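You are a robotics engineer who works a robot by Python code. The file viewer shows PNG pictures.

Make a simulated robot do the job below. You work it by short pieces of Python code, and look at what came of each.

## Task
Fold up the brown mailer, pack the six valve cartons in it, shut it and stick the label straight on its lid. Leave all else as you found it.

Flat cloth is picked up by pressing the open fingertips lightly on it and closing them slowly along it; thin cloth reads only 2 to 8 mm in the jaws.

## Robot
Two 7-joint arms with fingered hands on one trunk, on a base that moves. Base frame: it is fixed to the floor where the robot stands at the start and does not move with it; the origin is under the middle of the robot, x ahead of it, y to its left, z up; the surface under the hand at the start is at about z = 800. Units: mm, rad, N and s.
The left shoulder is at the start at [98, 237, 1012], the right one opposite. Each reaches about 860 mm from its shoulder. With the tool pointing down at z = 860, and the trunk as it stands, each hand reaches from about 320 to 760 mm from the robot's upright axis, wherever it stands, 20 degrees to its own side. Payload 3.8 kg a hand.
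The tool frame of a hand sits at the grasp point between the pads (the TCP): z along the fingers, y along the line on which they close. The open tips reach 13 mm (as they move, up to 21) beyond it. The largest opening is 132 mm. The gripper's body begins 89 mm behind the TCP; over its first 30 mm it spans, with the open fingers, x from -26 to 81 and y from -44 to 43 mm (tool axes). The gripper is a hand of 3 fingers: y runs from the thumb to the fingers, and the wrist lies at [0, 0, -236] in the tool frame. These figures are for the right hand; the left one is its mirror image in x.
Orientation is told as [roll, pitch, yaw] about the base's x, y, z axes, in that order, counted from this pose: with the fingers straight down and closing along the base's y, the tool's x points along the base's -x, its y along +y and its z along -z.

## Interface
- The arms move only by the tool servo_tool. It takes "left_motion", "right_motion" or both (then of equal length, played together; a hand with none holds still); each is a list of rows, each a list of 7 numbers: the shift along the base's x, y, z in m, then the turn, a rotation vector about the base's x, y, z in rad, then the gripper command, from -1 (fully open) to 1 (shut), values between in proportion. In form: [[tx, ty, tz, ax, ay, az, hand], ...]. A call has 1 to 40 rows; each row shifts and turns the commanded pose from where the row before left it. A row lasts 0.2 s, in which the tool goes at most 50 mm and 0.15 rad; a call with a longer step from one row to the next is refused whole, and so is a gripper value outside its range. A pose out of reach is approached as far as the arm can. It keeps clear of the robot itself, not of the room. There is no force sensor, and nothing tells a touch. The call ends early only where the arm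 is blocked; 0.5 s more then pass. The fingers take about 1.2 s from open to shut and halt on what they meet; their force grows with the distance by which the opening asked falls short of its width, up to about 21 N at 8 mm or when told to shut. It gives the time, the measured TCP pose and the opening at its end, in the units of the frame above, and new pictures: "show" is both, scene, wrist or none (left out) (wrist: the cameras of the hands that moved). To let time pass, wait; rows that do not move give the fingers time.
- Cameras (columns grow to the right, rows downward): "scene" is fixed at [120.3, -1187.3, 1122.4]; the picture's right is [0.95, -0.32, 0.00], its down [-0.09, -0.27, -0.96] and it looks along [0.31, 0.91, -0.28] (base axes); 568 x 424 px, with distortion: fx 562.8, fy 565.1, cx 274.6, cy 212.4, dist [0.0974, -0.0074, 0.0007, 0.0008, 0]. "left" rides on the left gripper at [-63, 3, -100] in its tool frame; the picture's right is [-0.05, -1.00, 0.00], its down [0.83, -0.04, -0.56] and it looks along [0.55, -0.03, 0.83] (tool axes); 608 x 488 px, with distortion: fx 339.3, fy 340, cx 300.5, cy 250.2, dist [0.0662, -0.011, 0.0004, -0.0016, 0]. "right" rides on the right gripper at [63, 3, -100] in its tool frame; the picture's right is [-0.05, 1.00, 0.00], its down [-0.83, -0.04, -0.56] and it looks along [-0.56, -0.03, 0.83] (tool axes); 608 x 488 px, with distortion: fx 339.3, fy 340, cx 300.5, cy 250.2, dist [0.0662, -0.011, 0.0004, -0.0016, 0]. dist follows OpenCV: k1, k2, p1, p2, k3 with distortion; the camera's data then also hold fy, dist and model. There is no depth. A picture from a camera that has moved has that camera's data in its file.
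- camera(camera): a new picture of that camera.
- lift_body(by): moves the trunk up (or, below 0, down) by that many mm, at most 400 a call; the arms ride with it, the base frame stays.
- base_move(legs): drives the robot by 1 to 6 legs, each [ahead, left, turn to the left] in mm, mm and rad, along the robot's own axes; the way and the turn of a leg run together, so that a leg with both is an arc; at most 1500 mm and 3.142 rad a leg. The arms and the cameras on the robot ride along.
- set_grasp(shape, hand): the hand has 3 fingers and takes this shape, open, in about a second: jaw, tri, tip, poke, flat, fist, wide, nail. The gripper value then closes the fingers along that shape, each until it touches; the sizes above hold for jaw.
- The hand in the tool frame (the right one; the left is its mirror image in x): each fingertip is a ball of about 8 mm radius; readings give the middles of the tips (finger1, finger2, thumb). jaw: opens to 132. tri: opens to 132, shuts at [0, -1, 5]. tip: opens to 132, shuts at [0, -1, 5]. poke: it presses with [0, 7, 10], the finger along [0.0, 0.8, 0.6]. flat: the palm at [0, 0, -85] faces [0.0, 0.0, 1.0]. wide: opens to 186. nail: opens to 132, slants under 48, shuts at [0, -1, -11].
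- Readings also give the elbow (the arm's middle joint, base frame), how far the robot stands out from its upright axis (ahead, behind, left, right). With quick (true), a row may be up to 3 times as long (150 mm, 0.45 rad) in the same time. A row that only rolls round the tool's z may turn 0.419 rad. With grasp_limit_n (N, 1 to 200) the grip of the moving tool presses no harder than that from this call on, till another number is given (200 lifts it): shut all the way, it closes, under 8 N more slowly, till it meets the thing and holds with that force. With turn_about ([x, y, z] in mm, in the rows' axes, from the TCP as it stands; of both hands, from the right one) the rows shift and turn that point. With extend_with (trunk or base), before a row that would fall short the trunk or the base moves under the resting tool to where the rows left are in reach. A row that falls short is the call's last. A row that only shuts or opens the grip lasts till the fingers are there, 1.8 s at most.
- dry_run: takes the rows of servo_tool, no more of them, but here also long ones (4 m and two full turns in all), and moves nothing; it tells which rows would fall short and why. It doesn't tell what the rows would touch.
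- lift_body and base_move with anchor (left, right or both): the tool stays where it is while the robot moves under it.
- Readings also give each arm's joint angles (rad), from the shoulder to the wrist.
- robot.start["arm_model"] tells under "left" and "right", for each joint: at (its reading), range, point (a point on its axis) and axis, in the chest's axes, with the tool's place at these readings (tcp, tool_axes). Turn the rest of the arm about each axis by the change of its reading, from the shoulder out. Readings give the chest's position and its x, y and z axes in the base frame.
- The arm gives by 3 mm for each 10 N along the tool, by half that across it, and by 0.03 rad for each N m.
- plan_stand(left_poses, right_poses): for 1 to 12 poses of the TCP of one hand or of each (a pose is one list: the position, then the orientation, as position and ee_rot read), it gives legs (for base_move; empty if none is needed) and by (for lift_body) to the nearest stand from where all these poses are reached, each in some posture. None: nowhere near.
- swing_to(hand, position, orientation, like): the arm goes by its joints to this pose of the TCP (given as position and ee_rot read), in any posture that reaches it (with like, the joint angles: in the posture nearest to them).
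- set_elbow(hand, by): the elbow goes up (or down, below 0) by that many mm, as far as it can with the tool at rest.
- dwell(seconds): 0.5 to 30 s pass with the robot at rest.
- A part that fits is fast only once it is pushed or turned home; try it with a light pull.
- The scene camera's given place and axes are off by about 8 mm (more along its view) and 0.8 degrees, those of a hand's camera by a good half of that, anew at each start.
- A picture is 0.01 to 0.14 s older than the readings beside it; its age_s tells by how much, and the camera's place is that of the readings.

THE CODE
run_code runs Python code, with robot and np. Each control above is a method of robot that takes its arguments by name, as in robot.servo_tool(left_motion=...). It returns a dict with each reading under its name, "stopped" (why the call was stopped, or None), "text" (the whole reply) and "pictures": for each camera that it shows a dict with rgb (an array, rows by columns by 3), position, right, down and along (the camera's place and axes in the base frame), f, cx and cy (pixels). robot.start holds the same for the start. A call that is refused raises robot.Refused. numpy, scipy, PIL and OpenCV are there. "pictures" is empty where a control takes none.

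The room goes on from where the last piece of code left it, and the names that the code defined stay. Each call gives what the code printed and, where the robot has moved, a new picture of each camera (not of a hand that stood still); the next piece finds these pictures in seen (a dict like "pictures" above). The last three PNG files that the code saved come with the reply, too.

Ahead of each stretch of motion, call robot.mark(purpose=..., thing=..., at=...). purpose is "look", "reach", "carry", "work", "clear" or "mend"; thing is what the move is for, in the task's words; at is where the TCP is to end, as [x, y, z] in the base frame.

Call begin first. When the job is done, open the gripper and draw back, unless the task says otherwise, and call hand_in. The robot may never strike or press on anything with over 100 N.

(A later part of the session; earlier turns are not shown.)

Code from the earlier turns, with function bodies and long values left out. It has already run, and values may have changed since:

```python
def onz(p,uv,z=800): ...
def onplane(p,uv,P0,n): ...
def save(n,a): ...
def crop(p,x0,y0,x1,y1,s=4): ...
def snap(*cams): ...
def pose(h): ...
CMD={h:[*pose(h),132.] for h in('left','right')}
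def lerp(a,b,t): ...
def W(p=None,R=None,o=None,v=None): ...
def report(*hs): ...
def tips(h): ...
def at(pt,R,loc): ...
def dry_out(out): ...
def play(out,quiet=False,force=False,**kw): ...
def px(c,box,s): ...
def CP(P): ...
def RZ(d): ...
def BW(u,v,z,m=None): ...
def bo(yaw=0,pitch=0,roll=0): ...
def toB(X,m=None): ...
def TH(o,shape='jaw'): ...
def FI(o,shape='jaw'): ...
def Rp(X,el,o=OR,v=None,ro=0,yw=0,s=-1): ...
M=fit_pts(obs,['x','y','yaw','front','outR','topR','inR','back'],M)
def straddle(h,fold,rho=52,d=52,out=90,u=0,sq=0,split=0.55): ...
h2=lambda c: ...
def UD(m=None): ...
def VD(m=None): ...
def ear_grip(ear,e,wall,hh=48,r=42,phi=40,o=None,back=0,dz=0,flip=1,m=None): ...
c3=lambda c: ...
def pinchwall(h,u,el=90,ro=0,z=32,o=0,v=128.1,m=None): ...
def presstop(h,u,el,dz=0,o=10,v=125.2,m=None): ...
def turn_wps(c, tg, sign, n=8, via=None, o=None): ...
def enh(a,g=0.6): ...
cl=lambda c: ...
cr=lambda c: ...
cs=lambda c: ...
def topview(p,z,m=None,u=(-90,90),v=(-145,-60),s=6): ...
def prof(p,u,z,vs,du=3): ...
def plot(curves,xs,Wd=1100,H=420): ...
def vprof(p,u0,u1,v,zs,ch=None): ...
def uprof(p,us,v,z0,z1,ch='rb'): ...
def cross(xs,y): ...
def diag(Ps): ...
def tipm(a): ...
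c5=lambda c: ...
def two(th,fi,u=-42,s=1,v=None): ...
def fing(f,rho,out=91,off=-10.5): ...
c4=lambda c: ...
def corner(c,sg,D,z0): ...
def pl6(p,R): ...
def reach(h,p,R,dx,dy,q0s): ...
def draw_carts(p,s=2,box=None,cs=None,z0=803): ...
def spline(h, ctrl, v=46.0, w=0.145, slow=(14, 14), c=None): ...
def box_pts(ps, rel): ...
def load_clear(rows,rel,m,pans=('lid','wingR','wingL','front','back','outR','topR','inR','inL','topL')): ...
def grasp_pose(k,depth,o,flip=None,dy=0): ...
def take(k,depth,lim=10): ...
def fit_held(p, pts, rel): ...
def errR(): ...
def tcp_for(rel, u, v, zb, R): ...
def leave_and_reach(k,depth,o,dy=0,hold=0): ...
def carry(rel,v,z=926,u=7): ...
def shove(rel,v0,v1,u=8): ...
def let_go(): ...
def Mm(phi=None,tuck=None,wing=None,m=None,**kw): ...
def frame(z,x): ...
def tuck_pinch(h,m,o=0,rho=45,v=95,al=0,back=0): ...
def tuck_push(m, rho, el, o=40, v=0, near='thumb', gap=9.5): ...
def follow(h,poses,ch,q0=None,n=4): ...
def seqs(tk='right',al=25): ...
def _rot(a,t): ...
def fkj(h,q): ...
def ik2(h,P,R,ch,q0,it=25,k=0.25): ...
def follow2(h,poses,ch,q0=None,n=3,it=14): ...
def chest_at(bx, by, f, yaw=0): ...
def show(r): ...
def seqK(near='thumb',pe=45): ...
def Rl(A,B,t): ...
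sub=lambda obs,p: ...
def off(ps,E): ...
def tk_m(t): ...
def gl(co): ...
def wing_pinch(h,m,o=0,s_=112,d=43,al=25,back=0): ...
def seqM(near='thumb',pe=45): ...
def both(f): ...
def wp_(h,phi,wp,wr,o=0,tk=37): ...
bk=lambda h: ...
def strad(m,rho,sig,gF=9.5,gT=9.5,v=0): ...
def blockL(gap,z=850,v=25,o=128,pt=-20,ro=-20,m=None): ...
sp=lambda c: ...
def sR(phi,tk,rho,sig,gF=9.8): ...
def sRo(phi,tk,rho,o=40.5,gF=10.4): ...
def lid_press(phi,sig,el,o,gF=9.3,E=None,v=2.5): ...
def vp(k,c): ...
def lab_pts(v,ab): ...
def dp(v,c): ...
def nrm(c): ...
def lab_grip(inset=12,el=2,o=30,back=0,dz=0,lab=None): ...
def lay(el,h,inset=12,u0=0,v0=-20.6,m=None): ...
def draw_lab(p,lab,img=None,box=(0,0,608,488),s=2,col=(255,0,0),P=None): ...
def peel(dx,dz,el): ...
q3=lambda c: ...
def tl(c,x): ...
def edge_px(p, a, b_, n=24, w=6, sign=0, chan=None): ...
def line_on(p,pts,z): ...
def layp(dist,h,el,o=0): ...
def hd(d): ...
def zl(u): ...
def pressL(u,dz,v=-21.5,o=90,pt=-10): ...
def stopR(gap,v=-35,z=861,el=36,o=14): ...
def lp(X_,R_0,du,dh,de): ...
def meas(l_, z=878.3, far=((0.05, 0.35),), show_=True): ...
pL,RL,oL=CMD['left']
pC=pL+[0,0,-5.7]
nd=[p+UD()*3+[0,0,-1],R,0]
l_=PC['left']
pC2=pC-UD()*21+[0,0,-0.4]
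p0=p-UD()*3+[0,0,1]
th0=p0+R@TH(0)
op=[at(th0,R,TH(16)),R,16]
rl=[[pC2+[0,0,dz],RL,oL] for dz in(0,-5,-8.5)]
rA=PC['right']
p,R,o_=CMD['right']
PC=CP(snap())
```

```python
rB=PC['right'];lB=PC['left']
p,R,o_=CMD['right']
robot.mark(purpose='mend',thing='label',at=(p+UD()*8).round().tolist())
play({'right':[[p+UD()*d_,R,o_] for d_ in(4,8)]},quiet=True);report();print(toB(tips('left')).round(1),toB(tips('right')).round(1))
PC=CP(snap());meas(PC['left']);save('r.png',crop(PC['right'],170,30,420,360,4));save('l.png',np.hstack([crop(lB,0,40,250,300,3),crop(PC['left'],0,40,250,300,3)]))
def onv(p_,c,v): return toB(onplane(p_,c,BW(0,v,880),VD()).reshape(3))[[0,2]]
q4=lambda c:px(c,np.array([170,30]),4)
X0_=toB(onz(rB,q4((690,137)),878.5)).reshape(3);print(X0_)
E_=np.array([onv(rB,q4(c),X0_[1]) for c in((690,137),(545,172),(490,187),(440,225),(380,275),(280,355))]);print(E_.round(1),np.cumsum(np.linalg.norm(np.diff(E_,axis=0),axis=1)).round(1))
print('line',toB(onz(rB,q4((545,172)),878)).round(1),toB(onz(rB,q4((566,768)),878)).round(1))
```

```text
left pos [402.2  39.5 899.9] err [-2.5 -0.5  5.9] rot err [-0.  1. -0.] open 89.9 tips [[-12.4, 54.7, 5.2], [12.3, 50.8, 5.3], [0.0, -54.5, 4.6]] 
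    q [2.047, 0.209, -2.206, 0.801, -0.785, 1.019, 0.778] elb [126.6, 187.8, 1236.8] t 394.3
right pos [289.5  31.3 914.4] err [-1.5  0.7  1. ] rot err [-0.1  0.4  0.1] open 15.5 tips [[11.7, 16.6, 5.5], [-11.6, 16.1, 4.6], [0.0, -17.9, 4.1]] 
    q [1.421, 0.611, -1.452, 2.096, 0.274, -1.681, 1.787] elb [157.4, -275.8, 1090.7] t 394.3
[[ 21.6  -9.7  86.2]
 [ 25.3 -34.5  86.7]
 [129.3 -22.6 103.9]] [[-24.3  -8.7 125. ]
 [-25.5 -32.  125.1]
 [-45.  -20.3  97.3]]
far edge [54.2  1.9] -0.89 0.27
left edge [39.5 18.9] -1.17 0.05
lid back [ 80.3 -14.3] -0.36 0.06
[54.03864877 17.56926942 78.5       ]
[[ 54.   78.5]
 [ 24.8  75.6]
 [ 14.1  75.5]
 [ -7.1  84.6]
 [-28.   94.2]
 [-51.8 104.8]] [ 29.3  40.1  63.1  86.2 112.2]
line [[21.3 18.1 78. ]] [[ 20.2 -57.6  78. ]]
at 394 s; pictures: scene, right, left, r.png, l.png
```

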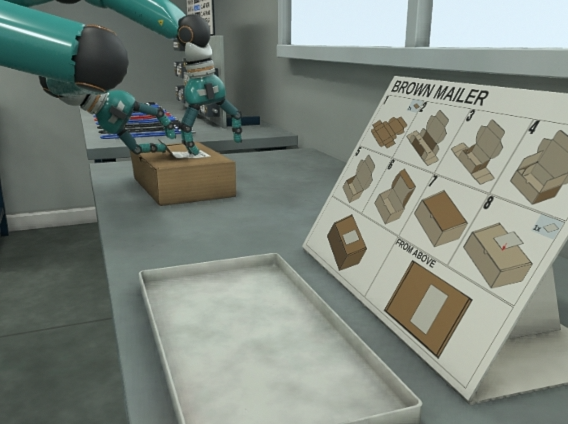

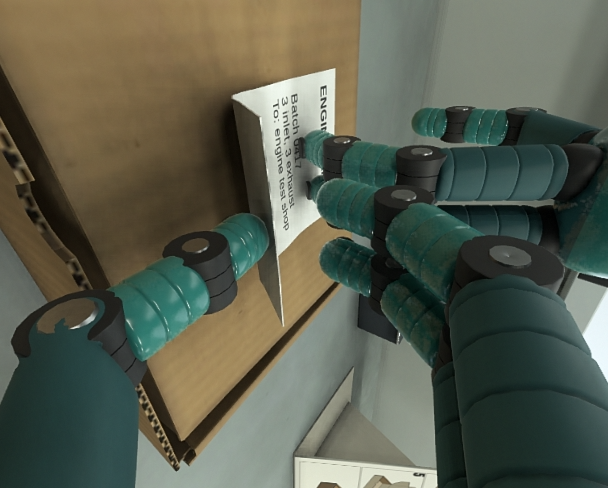

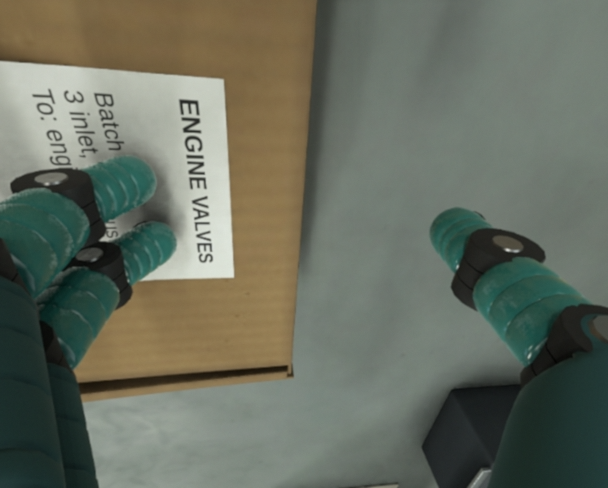

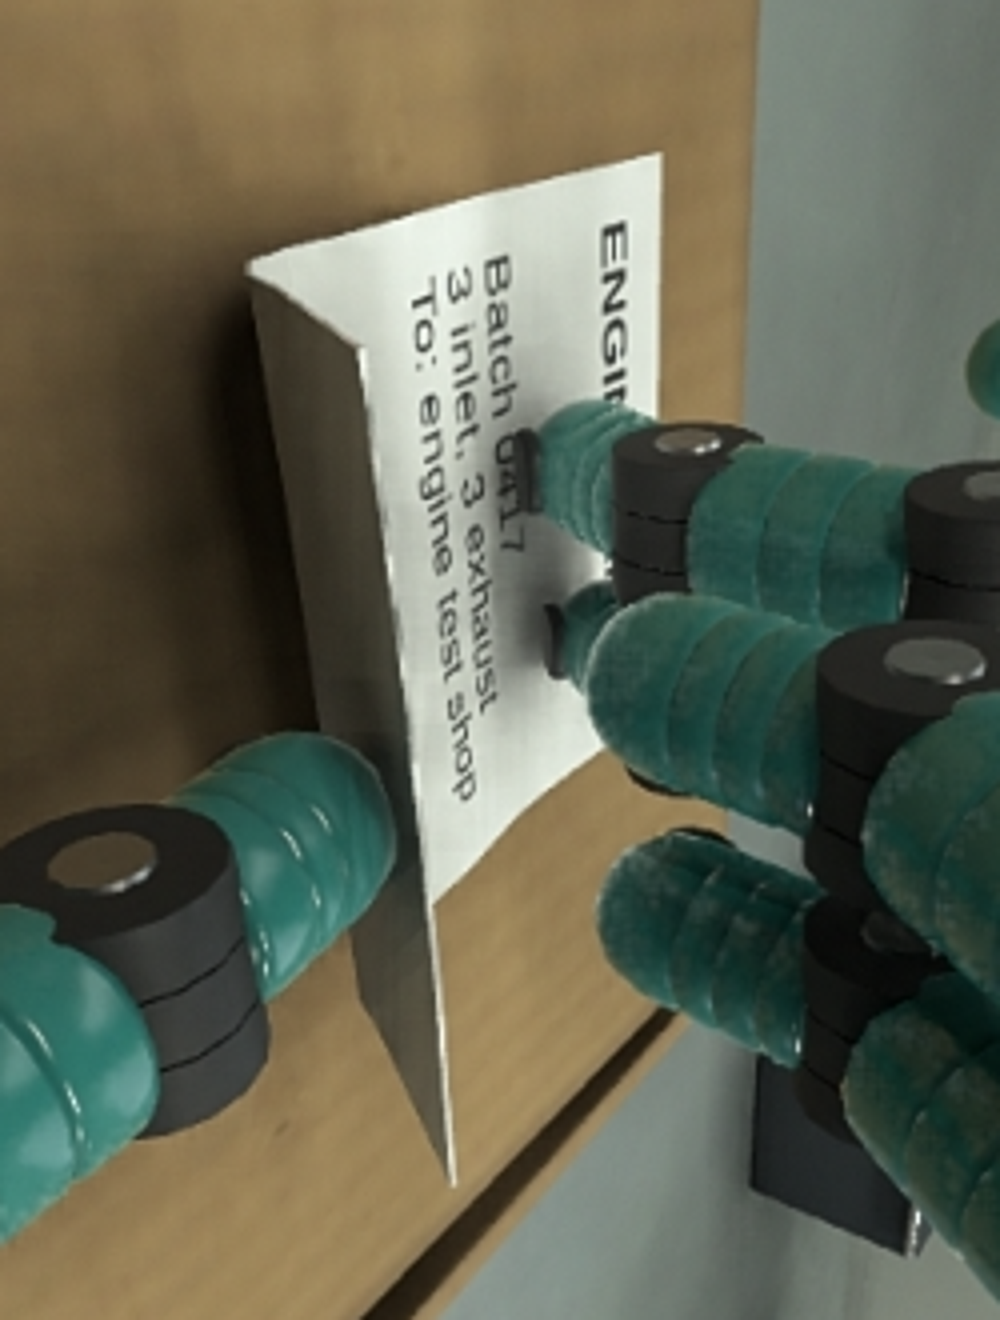

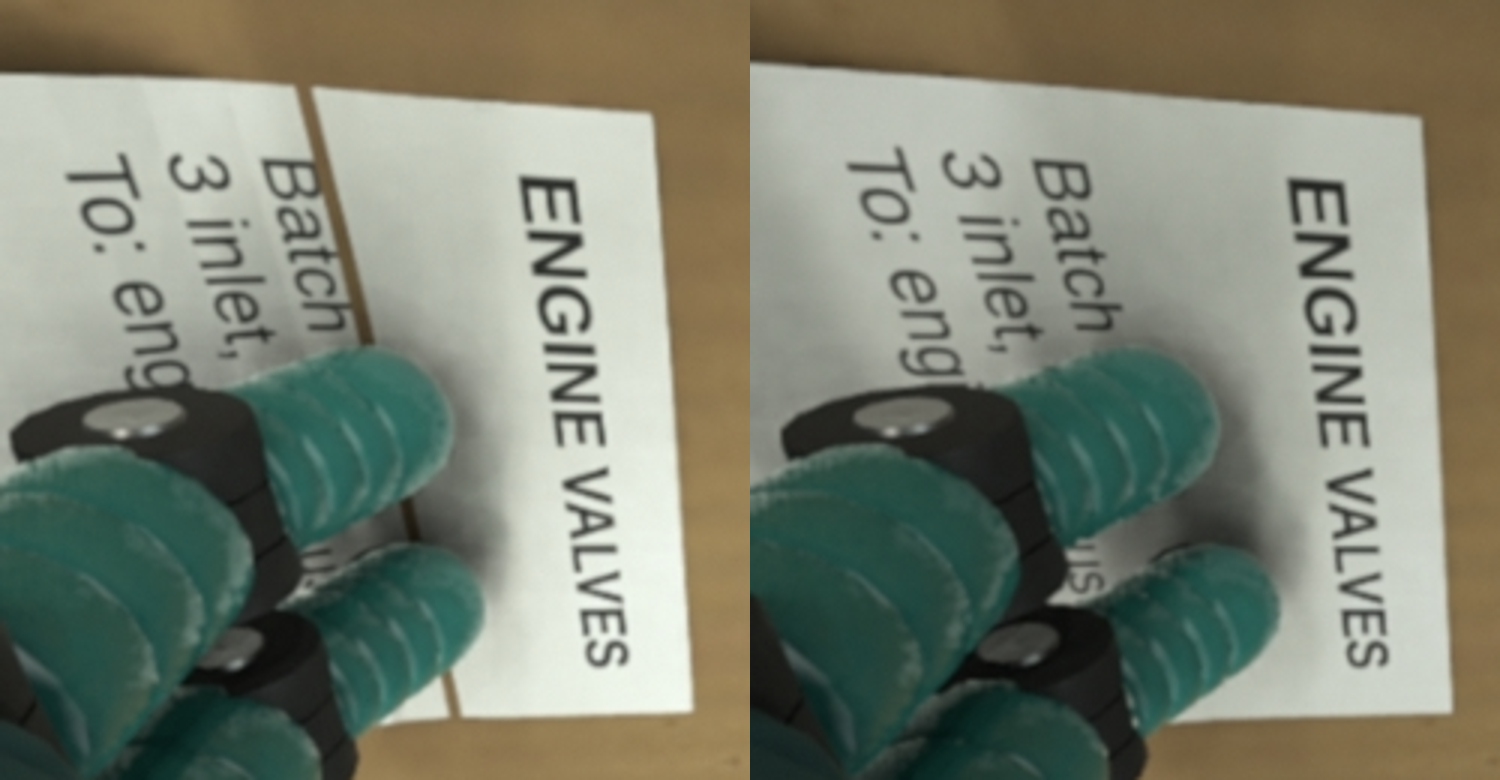

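```python
rC=PC['right']
def side(p_,far,nl,nr,mid,thumb):
    X0_=toB(onz(p_,far,878.0)).reshape(3);v=X0_[1]
    A=onv(p_,nl,v+1.0);B_=onv(p_,nr,v-76.5+1.0);Hh_=[onv(p_,c,v+0.6) for c in mid]
    print('far',X0_.round(1),'near L',A.round(1),'near R',B_.round(1),'mid',np.round(Hh_,1).tolist(),'thumb',thumb)
    return A,B_
side(rB,q4((690,137)),q4((280,355)),q4((405,1190)),[q4((380,275))],(-51.1,96.3))
side(rC,q4((662,153)),q4((358,347)),q4((454,1187)),[q4((247,266)),q4((268,285)),q4((430,210))],(-45.0,97.3))
print('right edge pts',[onv(rC,q4(c),-58.6).round(1) for c in((360,997),(432,905),(520,815),(603,752))])
q4a=lambda c:px(c,np.array([200,30]),4)
side(rA,q4a((541,146)),q4a((170,350)),q4a((290,1198)),[q4a((126,268))],(-42.8,96.0))
# the spot where the thumb shows through, taut picture
n_=np.array([np.sin(np.radians(24)),0,np.cos(np.radians(24))]);n_=RZ(M['yaw'])@n_
print('spot',toB(onplane(rB,q4((397,832)),BW(0,-21.3,880),VD()).reshape(3)).round(1))
```

```text
far [55.  17.5 78. ] near L [-54.6 107.6] near R [-55.6 108.4] mid [[-30.1, 95.9]] thumb (-51.1, 96.3)
far [54.9 17.1 78. ] near L [-42.1 109.5] near R [-45.5 112.1] mid [[-21.4, 79.4], [-27.0, 87.1], [8.2, 77.0]] thumb (-45.0, 97.3)
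right edge pts [array([-27.4,  85. ]), array([-8.5, 80.9]), array([15.1, 78.3]), array([36., 79.])]
far [61.7 16.  78. ] near L [-41.6 108.5] near R [-44.6 110.8] mid [[-19.5, 83.2]] thumb (-42.8, 96.0)
spot [-49.1 -21.3 107.2]
at 394 s; pictures: none, as the robot has not moved
```

```python
import inspect
P=CP(snap())
print(P.keys())
for k in P: print(k,P[k]['rgb'].shape,np.round(P[k]['position'],1))
save('s.png',crop(P['scene'],150,100,450,330,4))
save('l.png',crop(P['left'],0,0,608,488,2))
save('r.png',crop(P['right'],0,0,608,488,2))
print(tips('right'));print(tips('left'))
```

```text
dict_keys(['scene', 'left', 'right'])
scene (424, 568, 3) [  114.2 -1204.1  1125.9]
left (488, 608, 3) [380.2  95.2 994.5]
right (488, 608, 3) [207.4  83.9 974.5]
[[302.39323936  44.131422   924.97444979]
 [303.29853985  20.82669512 925.11635119]
 [282.80610264  30.71020266 897.31012355]]
[[348.11463341  47.28600877 886.22369978]
 [354.09457808  23.01022336 886.71001712]
 [456.54671947  44.19253323 903.87796612]]
at 394 s; pictures: s.png, l.png, r.png
```

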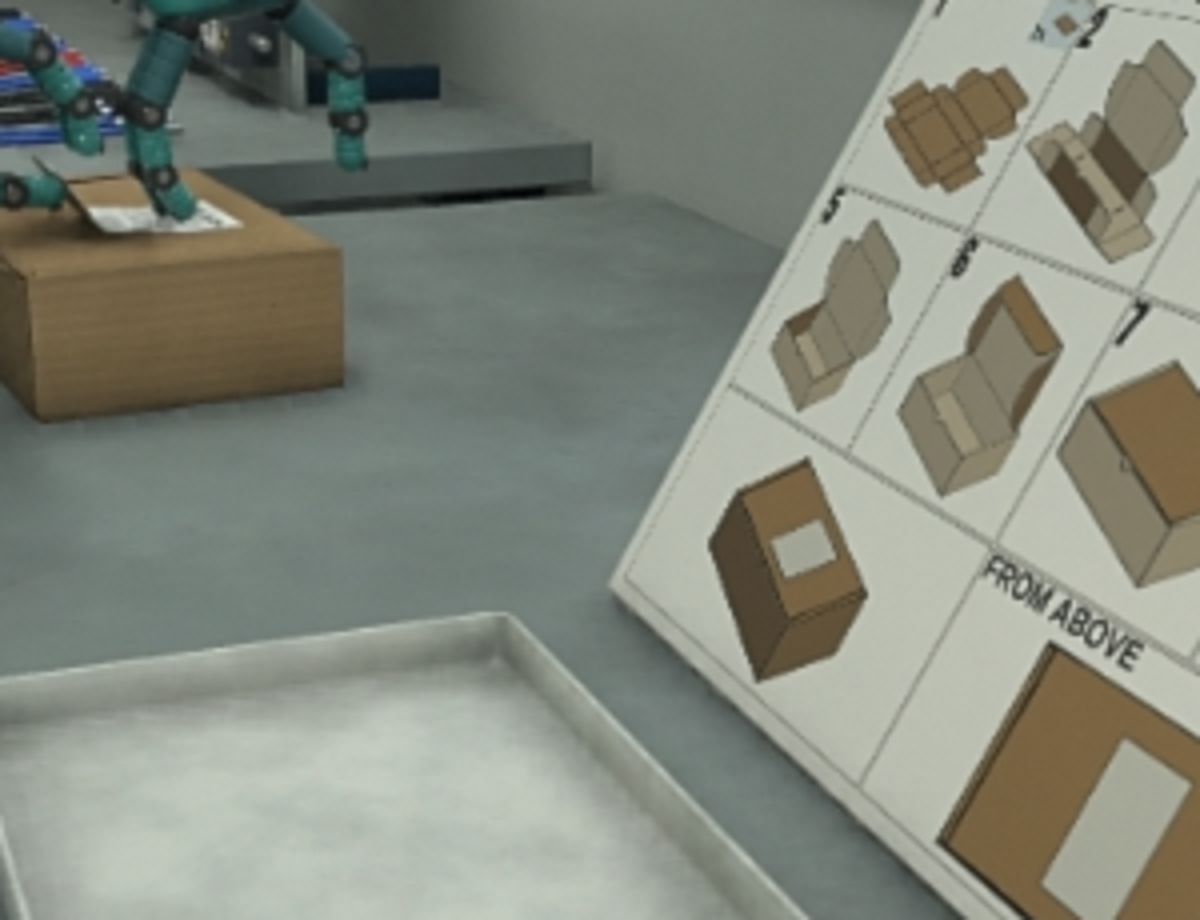

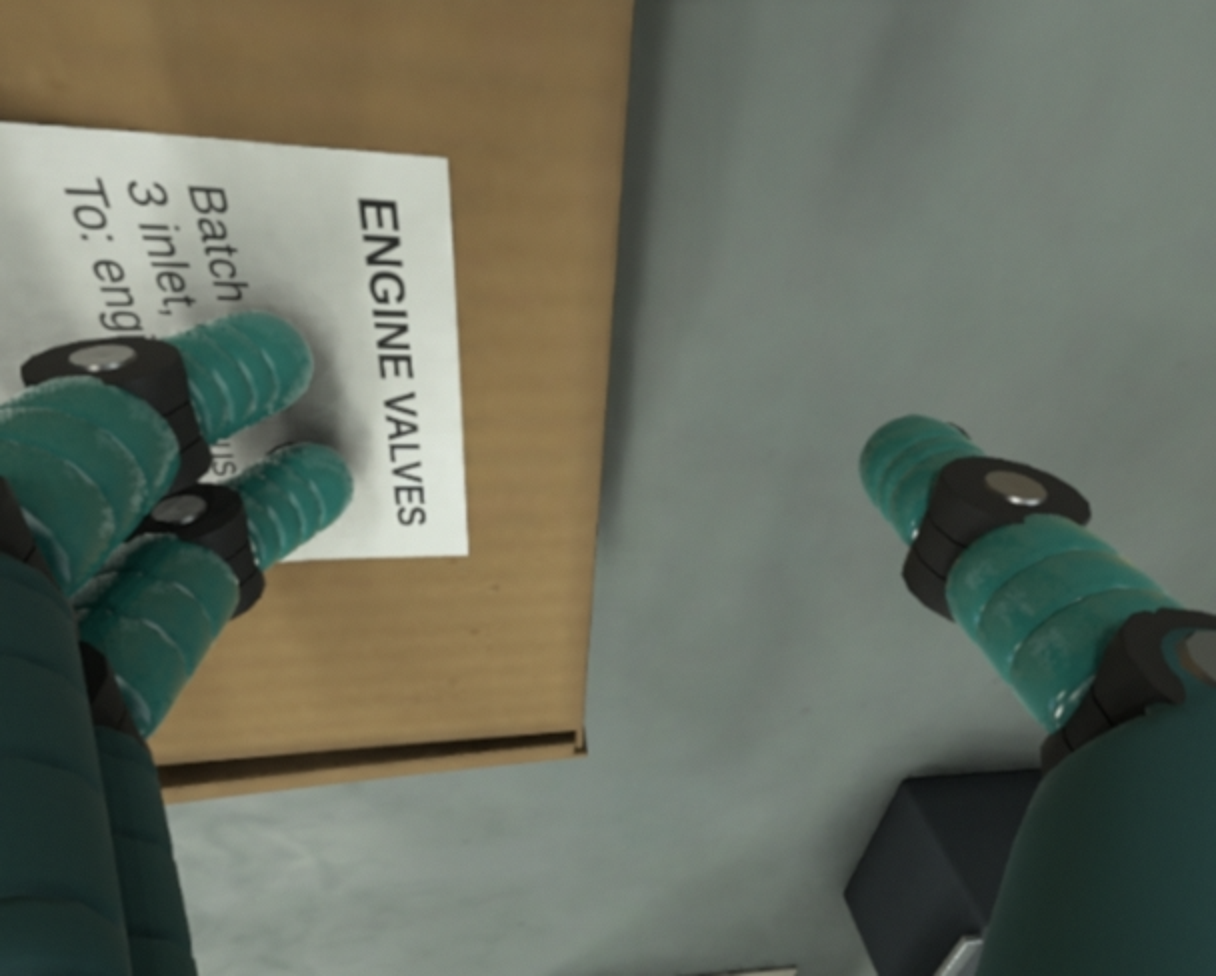

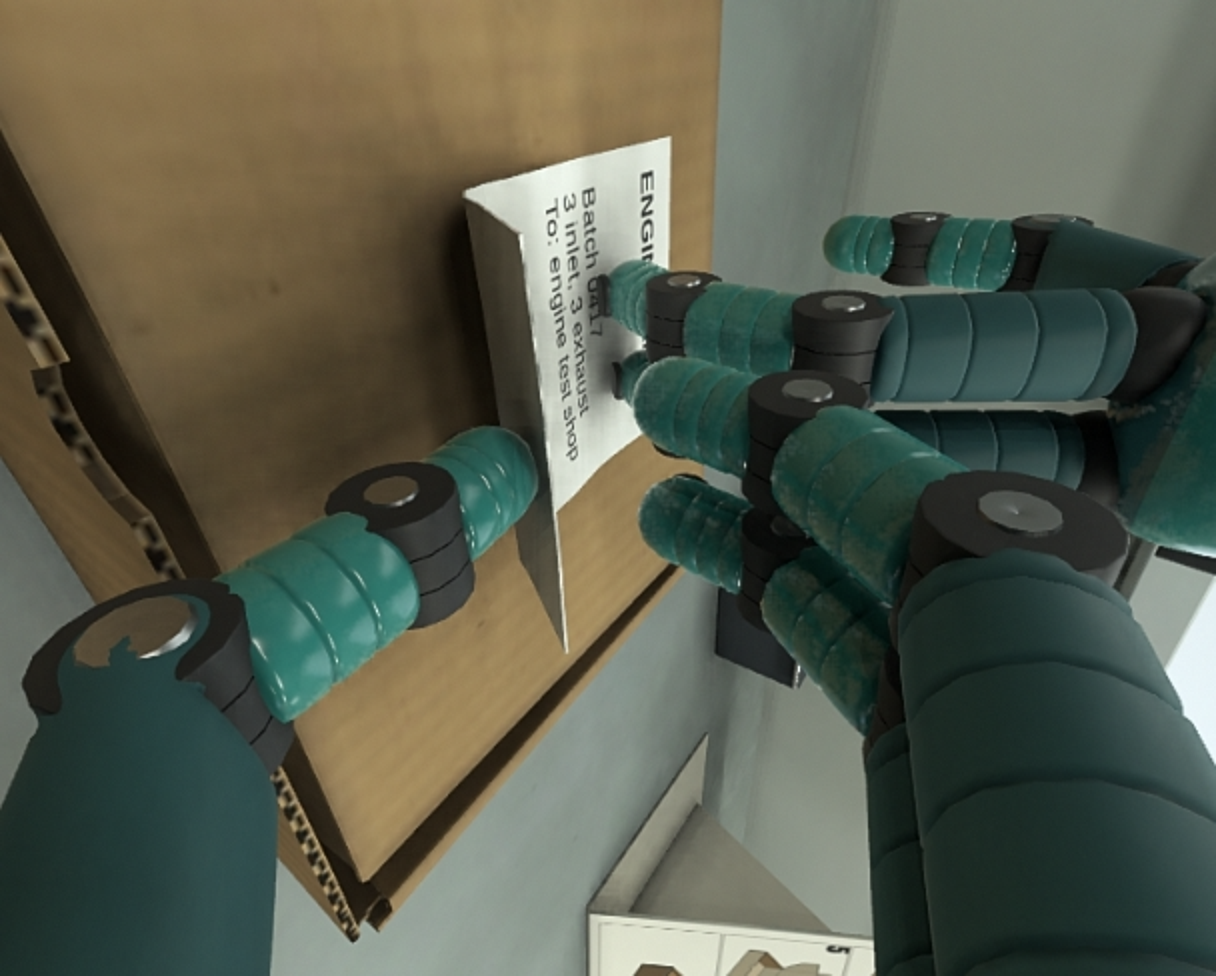

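```python
pr=P['right'];pR,RR=pose('right')[:2] if isinstance(pose('right'),tuple) else (None,None)
print(pose('right'))
def ray(p,uv):
    import cv2
    K=np.array([[339.3,0,300.5],[0,340,250.2],[0,0,1]]);d=np.array([0.0662,-0.011,0.0004,-0.0016,0])
    n=cv2.undistortPoints(np.array([[uv]],float),K,d)[0,0]
    v=np.array(p['along'])+n[0]*np.array(p['right'])+n[1]*np.array(p['down'])
    return np.array(p['position']),v
def intool(p,uv,x,pos,R):
    o,v=ray(p,uv);o=R.T@(o-pos);v=R.T@v;t=(x-o[0])/v[0];return o+t*v
pos,Rr=pose('right')[0],pose('right')[1]
for n,uv,x in [('tipc',(492/2,470/2),0),('dist cap',(390/2,489/2),9),('mid cap',(135/2,633/2),10),('f1 tip',(682/2,402/2),12),('f1 dist cap',(807/2,390/2),21),('f1 mid cap',(1020/2,512/2),22)]:
    print(n,np.round(intool(pr,uv,x,pos,Rr),1))
for o in [0,16,30,50,70,90,110,132]: print(o,np.round(TH(o),1),np.round(FI(o),1))
print(W if np.isscalar(W) else type(W))
pl=P['left'];posl,Rl_=pose('left')[0],pose('left')[1]
for n,uv,x in [('L tipc',(908/2,462/2),0),('dist cap',(1015/2,488/2),-9),('mid cap',(1215/2,660/2),-10),('f1 tip',(262/2,360/2),-12),('f1 dist cap',(103/2,358/2),-21)]:
    print(n,np.round(intool(pl,uv,x,posl,Rl_),1))
save('r.png',enh(crop(pr,200,170,340,330,7)))
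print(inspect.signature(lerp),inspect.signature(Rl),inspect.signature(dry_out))
```

```text
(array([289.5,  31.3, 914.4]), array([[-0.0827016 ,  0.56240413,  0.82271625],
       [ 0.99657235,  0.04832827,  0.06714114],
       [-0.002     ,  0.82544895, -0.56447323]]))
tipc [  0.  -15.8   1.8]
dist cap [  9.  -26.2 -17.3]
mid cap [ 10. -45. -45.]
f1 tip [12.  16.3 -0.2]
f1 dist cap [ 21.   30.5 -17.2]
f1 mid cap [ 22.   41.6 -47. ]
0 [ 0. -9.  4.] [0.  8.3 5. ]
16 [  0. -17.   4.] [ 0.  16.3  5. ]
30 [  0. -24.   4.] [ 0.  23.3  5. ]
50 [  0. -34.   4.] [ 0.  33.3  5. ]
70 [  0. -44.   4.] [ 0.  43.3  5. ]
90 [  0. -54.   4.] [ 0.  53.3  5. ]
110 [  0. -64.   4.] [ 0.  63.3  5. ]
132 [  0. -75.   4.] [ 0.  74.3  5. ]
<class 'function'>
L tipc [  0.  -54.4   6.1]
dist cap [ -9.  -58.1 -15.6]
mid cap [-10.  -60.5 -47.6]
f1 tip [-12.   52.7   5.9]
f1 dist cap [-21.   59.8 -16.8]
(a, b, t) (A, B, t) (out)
at 394 s; pictures: r.png
```

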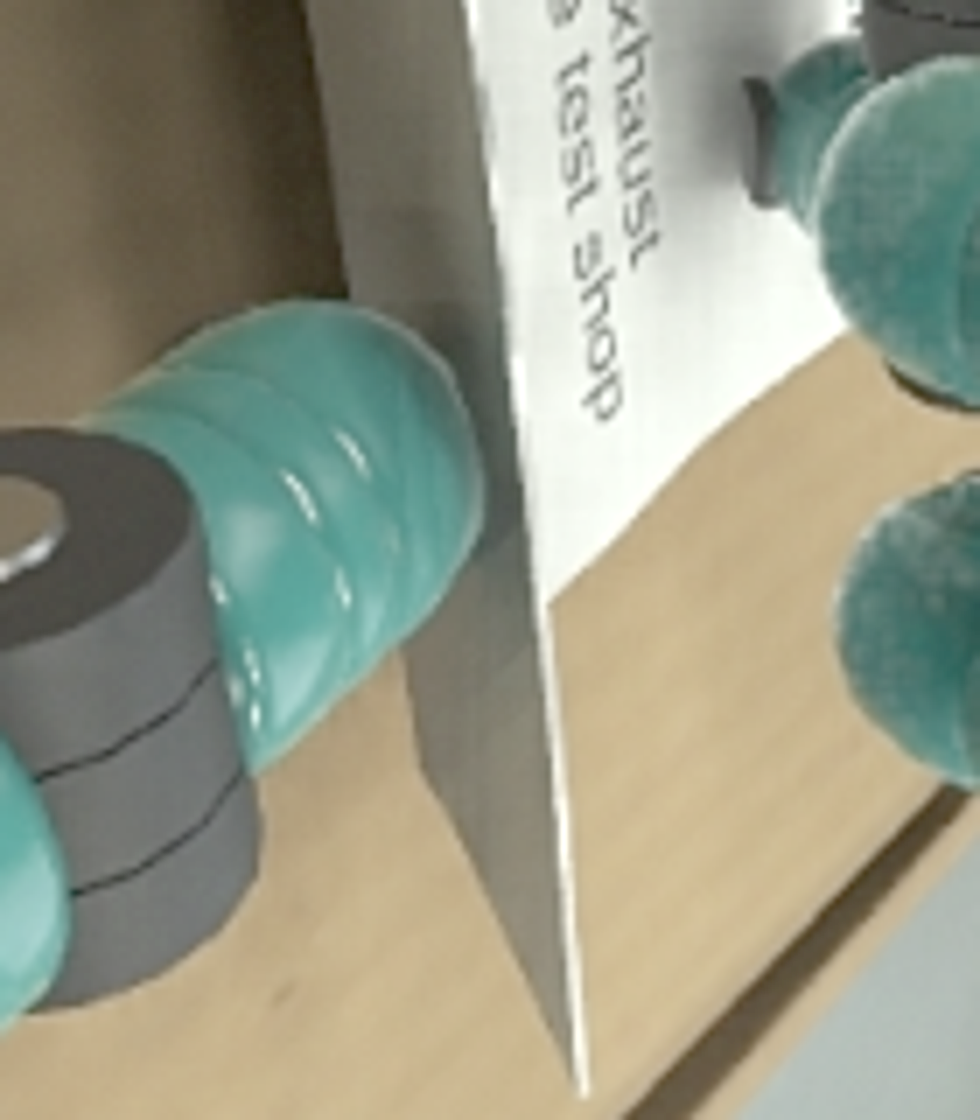

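```python
from scipy.spatial.transform import Rotation as Ro_
pL0,RL0,oL0=CMD['left'];pR0,RR0,oR0=CMD['right']
Lp=spline('left',[(pL0+[0,0,28],RL0,90),(BW(70,40,955),RL0,105),(BW(25,200,985),bo(90,0),132)])
print(len(Lp),type(Lp[0]),[np.round(toB(x[0])) for x in Lp],[round(x[2]) for x in Lp])
def anch(o): return TH(o)+np.array([0,8,0])
A0=pR0+RR0@anch(16)
print('A0 cmd',np.round(toB(A0),1),'meas',np.round(toB(pose('right')[0]+pose('right')[1]@anch(16)),1))
def rollpath(n=12,d=61,o1=30,du=-8.5,dz=-6.5):
    out=[]
    for i in range(1,n+1):
        t=i/n; t=0.5*t+0.5*(3*t*t-2*t**3)
        R=Ro_.from_rotvec(VD()*np.radians(d*t)).as_matrix()@RR0
        o=16+(o1-16)*t
        A=A0+UD()*du*t+np.array([0,0,dz*t])
        out.append((A-R@anch(o),R,o))
    return out
Rp=rollpath()
for p,R,o in Rp[::2]+[Rp[-1]]:
    print(np.round(toB(p+R@TH(o)),1),np.round(toB(p+R@FI(o)),1),np.round(toB(p+R@[0,0,-236])))
print(dry_out({'right':Rp}));print(dry_out({'left':Lp}))
```

```text
8 <class 'list'> [array([ 77., -18., 113.]), array([ 74.,   4., 136.]), array([ 67.,  43., 151.]), array([ 57.,  83., 161.]), array([ 46., 123., 170.]), array([ 37., 158., 177.]), array([ 30., 183., 182.]), array([ 25., 200., 185.])] [91, 96, 104, 112, 119, 125, 129, 132]
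A0 cmd [-38.6 -21.2 103.8] meas [-40.  -20.4 104.7]
[-43.9 -21.2  97. ] [-22.5 -21.3 123.6] [-225.  -20.  256.]
[-46.1 -21.2  96.9] [-19.3 -21.4 121.1] [-198.  -20.  283.]
[-48.8 -21.2  97. ] [-15.2 -21.4 116.6] [-158.  -20.  311.]
[-51.3 -21.2  97.2] [-11.5 -21.4 110. ] [-110.  -20.  331.]
[-53.3 -21.2  97.5] [ -9.1 -21.4 102.3] [-62. -20. 338.]
[-54.7 -21.2  97.8] [ -8.1 -21.4  95.3] [-23. -20. 337.]
[-55.1 -21.2  97.9] [ -8.  -21.4  92.8] [-10. -20. 335.]
right hand would fall short: row 9, 10, 11, 12 (row 9: the arm would meet the other arm; short by 1.0 mm and 0.052 rad; the last pose is in reach with the trunk moved by -150.0 mm; with extend_with the robot looks for a place from which the rows are in reach)
every row is in reach
at 394 s; pictures: scene
```

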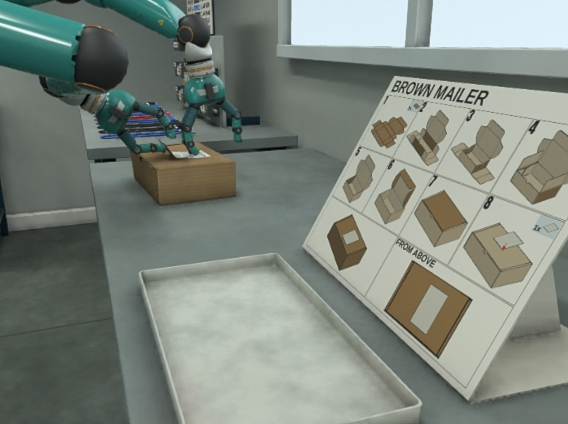

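```python
holdR=[pR0,RR0,16]
def both(Lp,Rp,wait=4):
    Rr=[holdR]*wait+[list(x) for x in Rp]
    Ll=list(Lp)+[Lp[-1]]*(len(Rr)-len(Lp))
    return {'left':Ll,'right':Rr}
print(dry_out(both(Lp,Rp)))
```

```text
every row is in reach
at 394 s; pictures: scene
```

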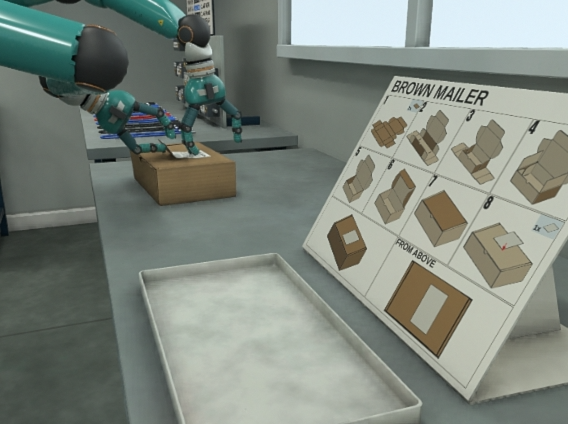

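```python
Rp=rollpath(o1=16)
robot.mark(purpose='mend',thing='label (roll the right thumb off its glue side)',at=[float(x) for x in Rp[7][0]])
r=play(both(Lp,Rp[:8]))
P=CP(snap())
print(np.round([toB(t) for t in tips('right')],1))
save('s.png',crop(P['scene'],110,100,270,220,7))
save('l.png',enh(crop(P['left'],150,250,450,488,4)))
save('r.png',enh(crop(P['right'],130,60,430,360,4)))
```

```text
left pos [331.4 257.3 983.6] err [-1.2  0.8 -1.4] rot err [-0.  -0.1  0. ] open 131.9 tips [[-11.9, 73.8, 6.3], [12.6, 73.3, 4.6], [0.3, -75.0, 4.6]] 
    q [2.208, 0.867, -2.21, 1.37, -0.86, 1.119, 0.609] elb [79.6, 377.2, 1335.7] t 397.8
right pos [289.1  30.5 904.4] err [-2.  -0.1 -0.7] rot err [-0.3  0.2 -0. ] open 15.5 tips [[11.7, 16.6, 5.5], [-11.6, 16.1, 4.6], [0.0, -17.9, 4.1]] 
    q [1.496, 0.592, -1.157, 1.667, 1.178, -1.588, 1.325] elb [164.0, -263.0, 1123.2] t 397.8
[[-21.3  -9.6 102.6]
 [-22.1 -32.8 103.6]
 [-55.3 -21.1  96.4]]
at 398 s; pictures: scene, right, left, s.png, l.png, r.png
```

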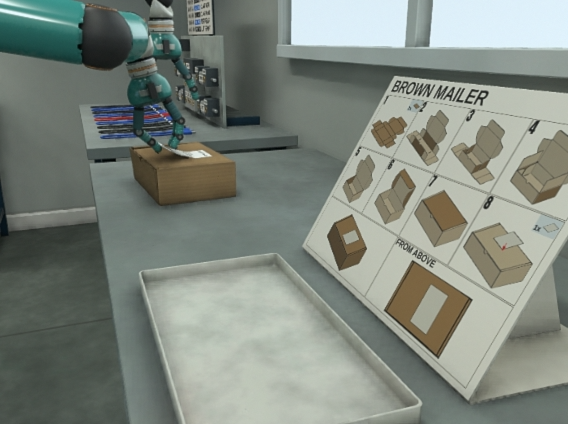

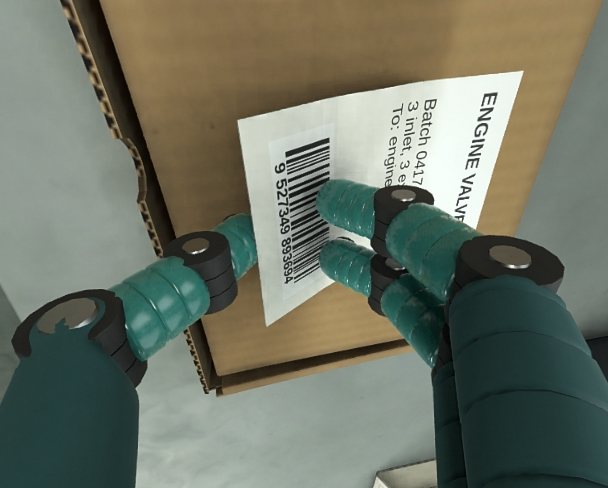

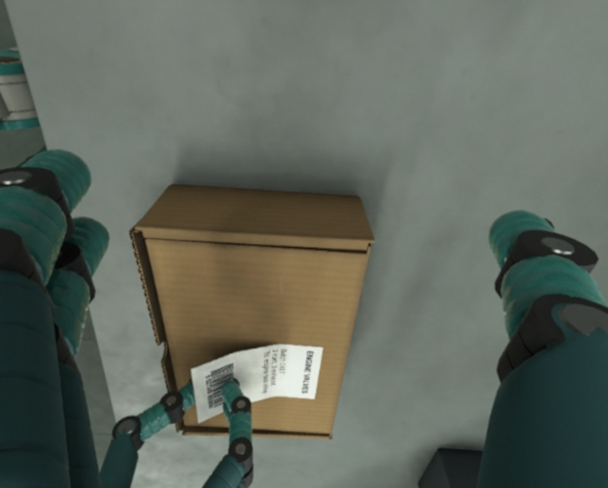

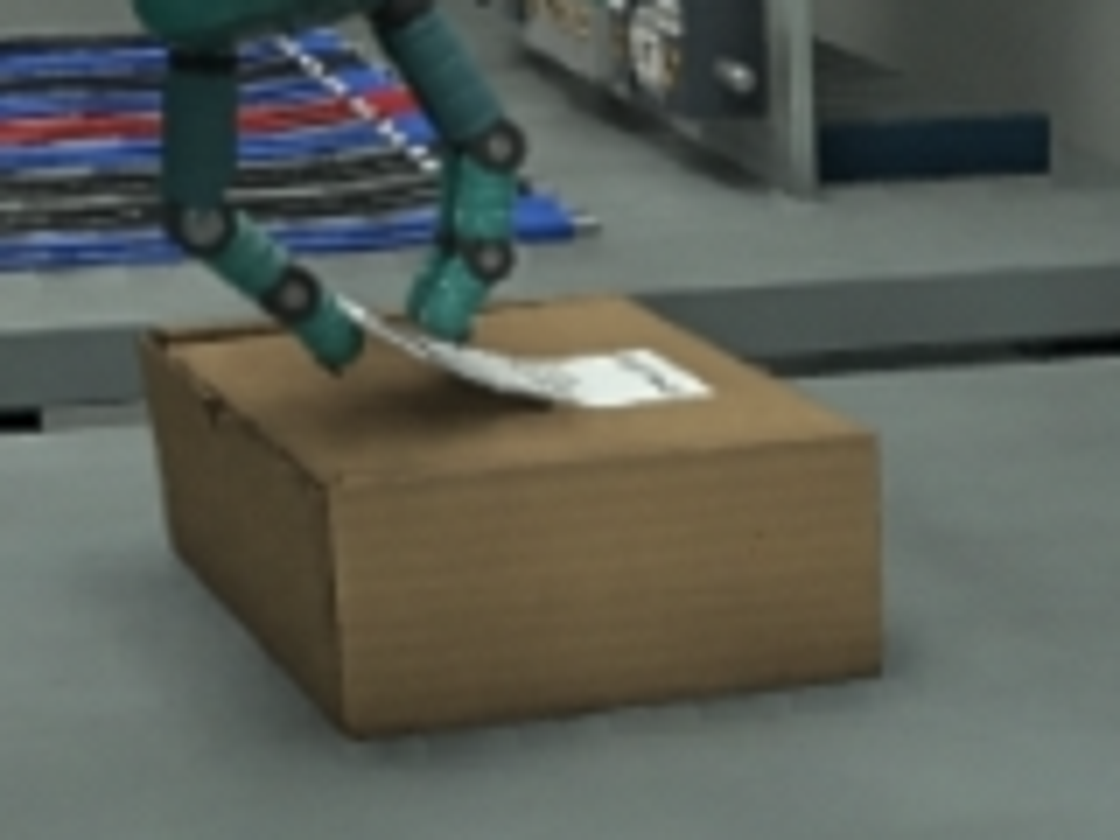

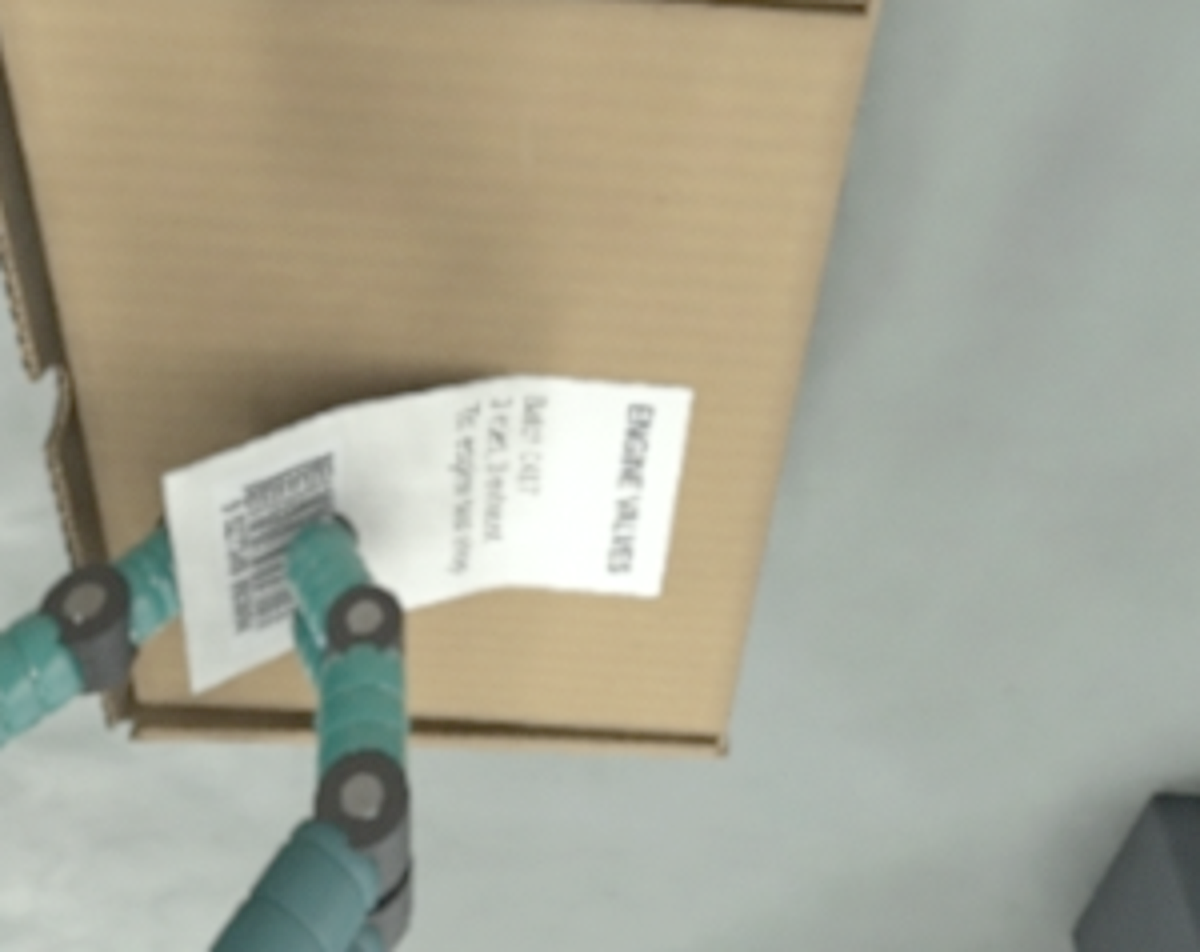

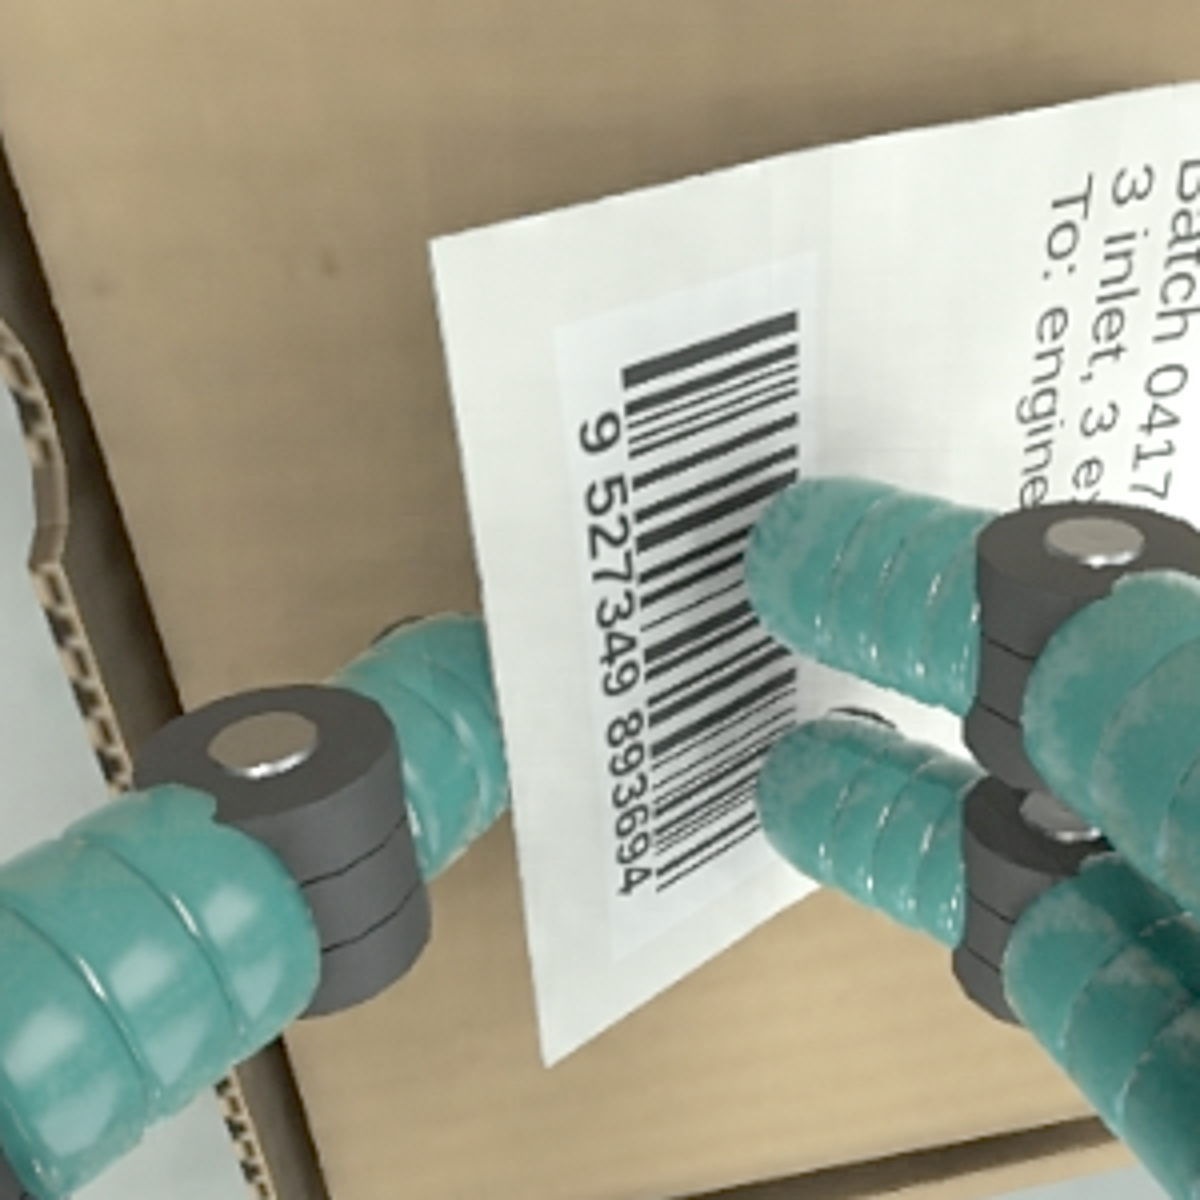

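```python
def tri2(pa,ua,pb,ub):
    o1,v1=ray(pa,ua);o2,v2=ray(pb,ub)
    t=np.linalg.lstsq(np.c_[v1,-v2],o2-o1,rcond=None)[0]
    a,b=o1+t[0]*v1,o2+t[1]*v2
    return (a+b)/2,np.linalg.norm(a-b)
for n,ur,ul in [('NL',(237.3,119.5),(190.3,368.5)),('NR',(266.5,326.3),(198.3,422.5)),('HL',(336.5,96),(235,351)),('FL',(522.5,71),(322.8,346.8))]:
    X,e=tri2(P['right'],ur,P['left'],ul);print(n,np.round(toB(X),1),round(e,1))
# using known v of the left edge
for n,ur in [('NL',(237.3,119.5)),('HL',(336.5,96)),('FL',(522.5,71))]:
    for vv in (17.5,):
        o,v=ray(P['right'],ur);ob=toB(o);vb=toB(o+v)-ob;t=(vv-ob[1])/vb[1];print(n,np.round(ob+t*vb,1))
pos,Rr=pose('right')[:2]
print('joint',np.round(toB(pos+Rr@[0,-26.5,-17.3]),1),'tip',np.round(toB(tips('right')[2]),1))
```

```text
NL [-51.1  18.9 106.2] 0.5
NR [-52.3 -59.3 105.5] 0.5
HL [-18.4  18.7  87.9] 1.4
FL [57.3 17.1 78. ] 0.6
NL [-50.7  17.5 100.3]
HL [-16.2  17.5  83.3]
FL [55.2 17.5 80.7]
joint [-68.4 -20.8 115.4] tip [-55.3 -21.1  96.4]
at 398 s; pictures: none, as the robot has not moved
```

```python
def Rel(el): return Ro_.from_rotvec(VD()*np.radians(el-34)).as_matrix()@RR0
rows=[]
for el,o,u,z in [(84,22,-54,98),(91,29,-55,100),(96,36,-58,103),(99,43,-62,105),(100,50,-65.5,106.5)]:
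    R=Rel(el);rows.append([at(BW(u,-21,801.7+z),R,TH(o)),R,o])
print([np.round(toB(p+R@FI(o)),1) for p,R,o in rows])
robot.mark(purpose='mend',thing='label (draw the right thumb off its edge)',at=[float(x) for x in rows[-1][0]])
r=play({'right':rows})
P=CP(snap())
print(np.round([toB(t) for t in tips('right')],1))
save('s.png',crop(P['scene'],110,100,270,220,7))
save('l.png',enh(crop(P['left'],130,250,430,488,4)))
```

```text
[array([-14.8, -21.2, 102.8]), array([ -8.7, -21.2,  99.9]), array([ -5.1, -21.3,  98.1]), array([ -2.6, -21.3,  96.3]), array([  0.6, -21.3,  95.5])]
right pos [293.8  31.3 906.1] err [-2.7  0.1 -0.1] rot err [0.1 0.3 0.3] open 48.2 tips [[12.0, 32.0, 5.9], [-12.2, 32.8, 5.5], [-0.2, -34.5, 3.9]] 
    q [1.55, 0.443, -1.089, 1.164, 1.492, -1.74, 0.993] elb [168.7, -210.0, 1125.7] t 399.2
[[ -3.6  -8.8  94.5]
 [ -2.7 -33.   94.9]
 [-68.6 -21.  108.4]]
at 399 s; pictures: scene, right, s.png, l.png
```

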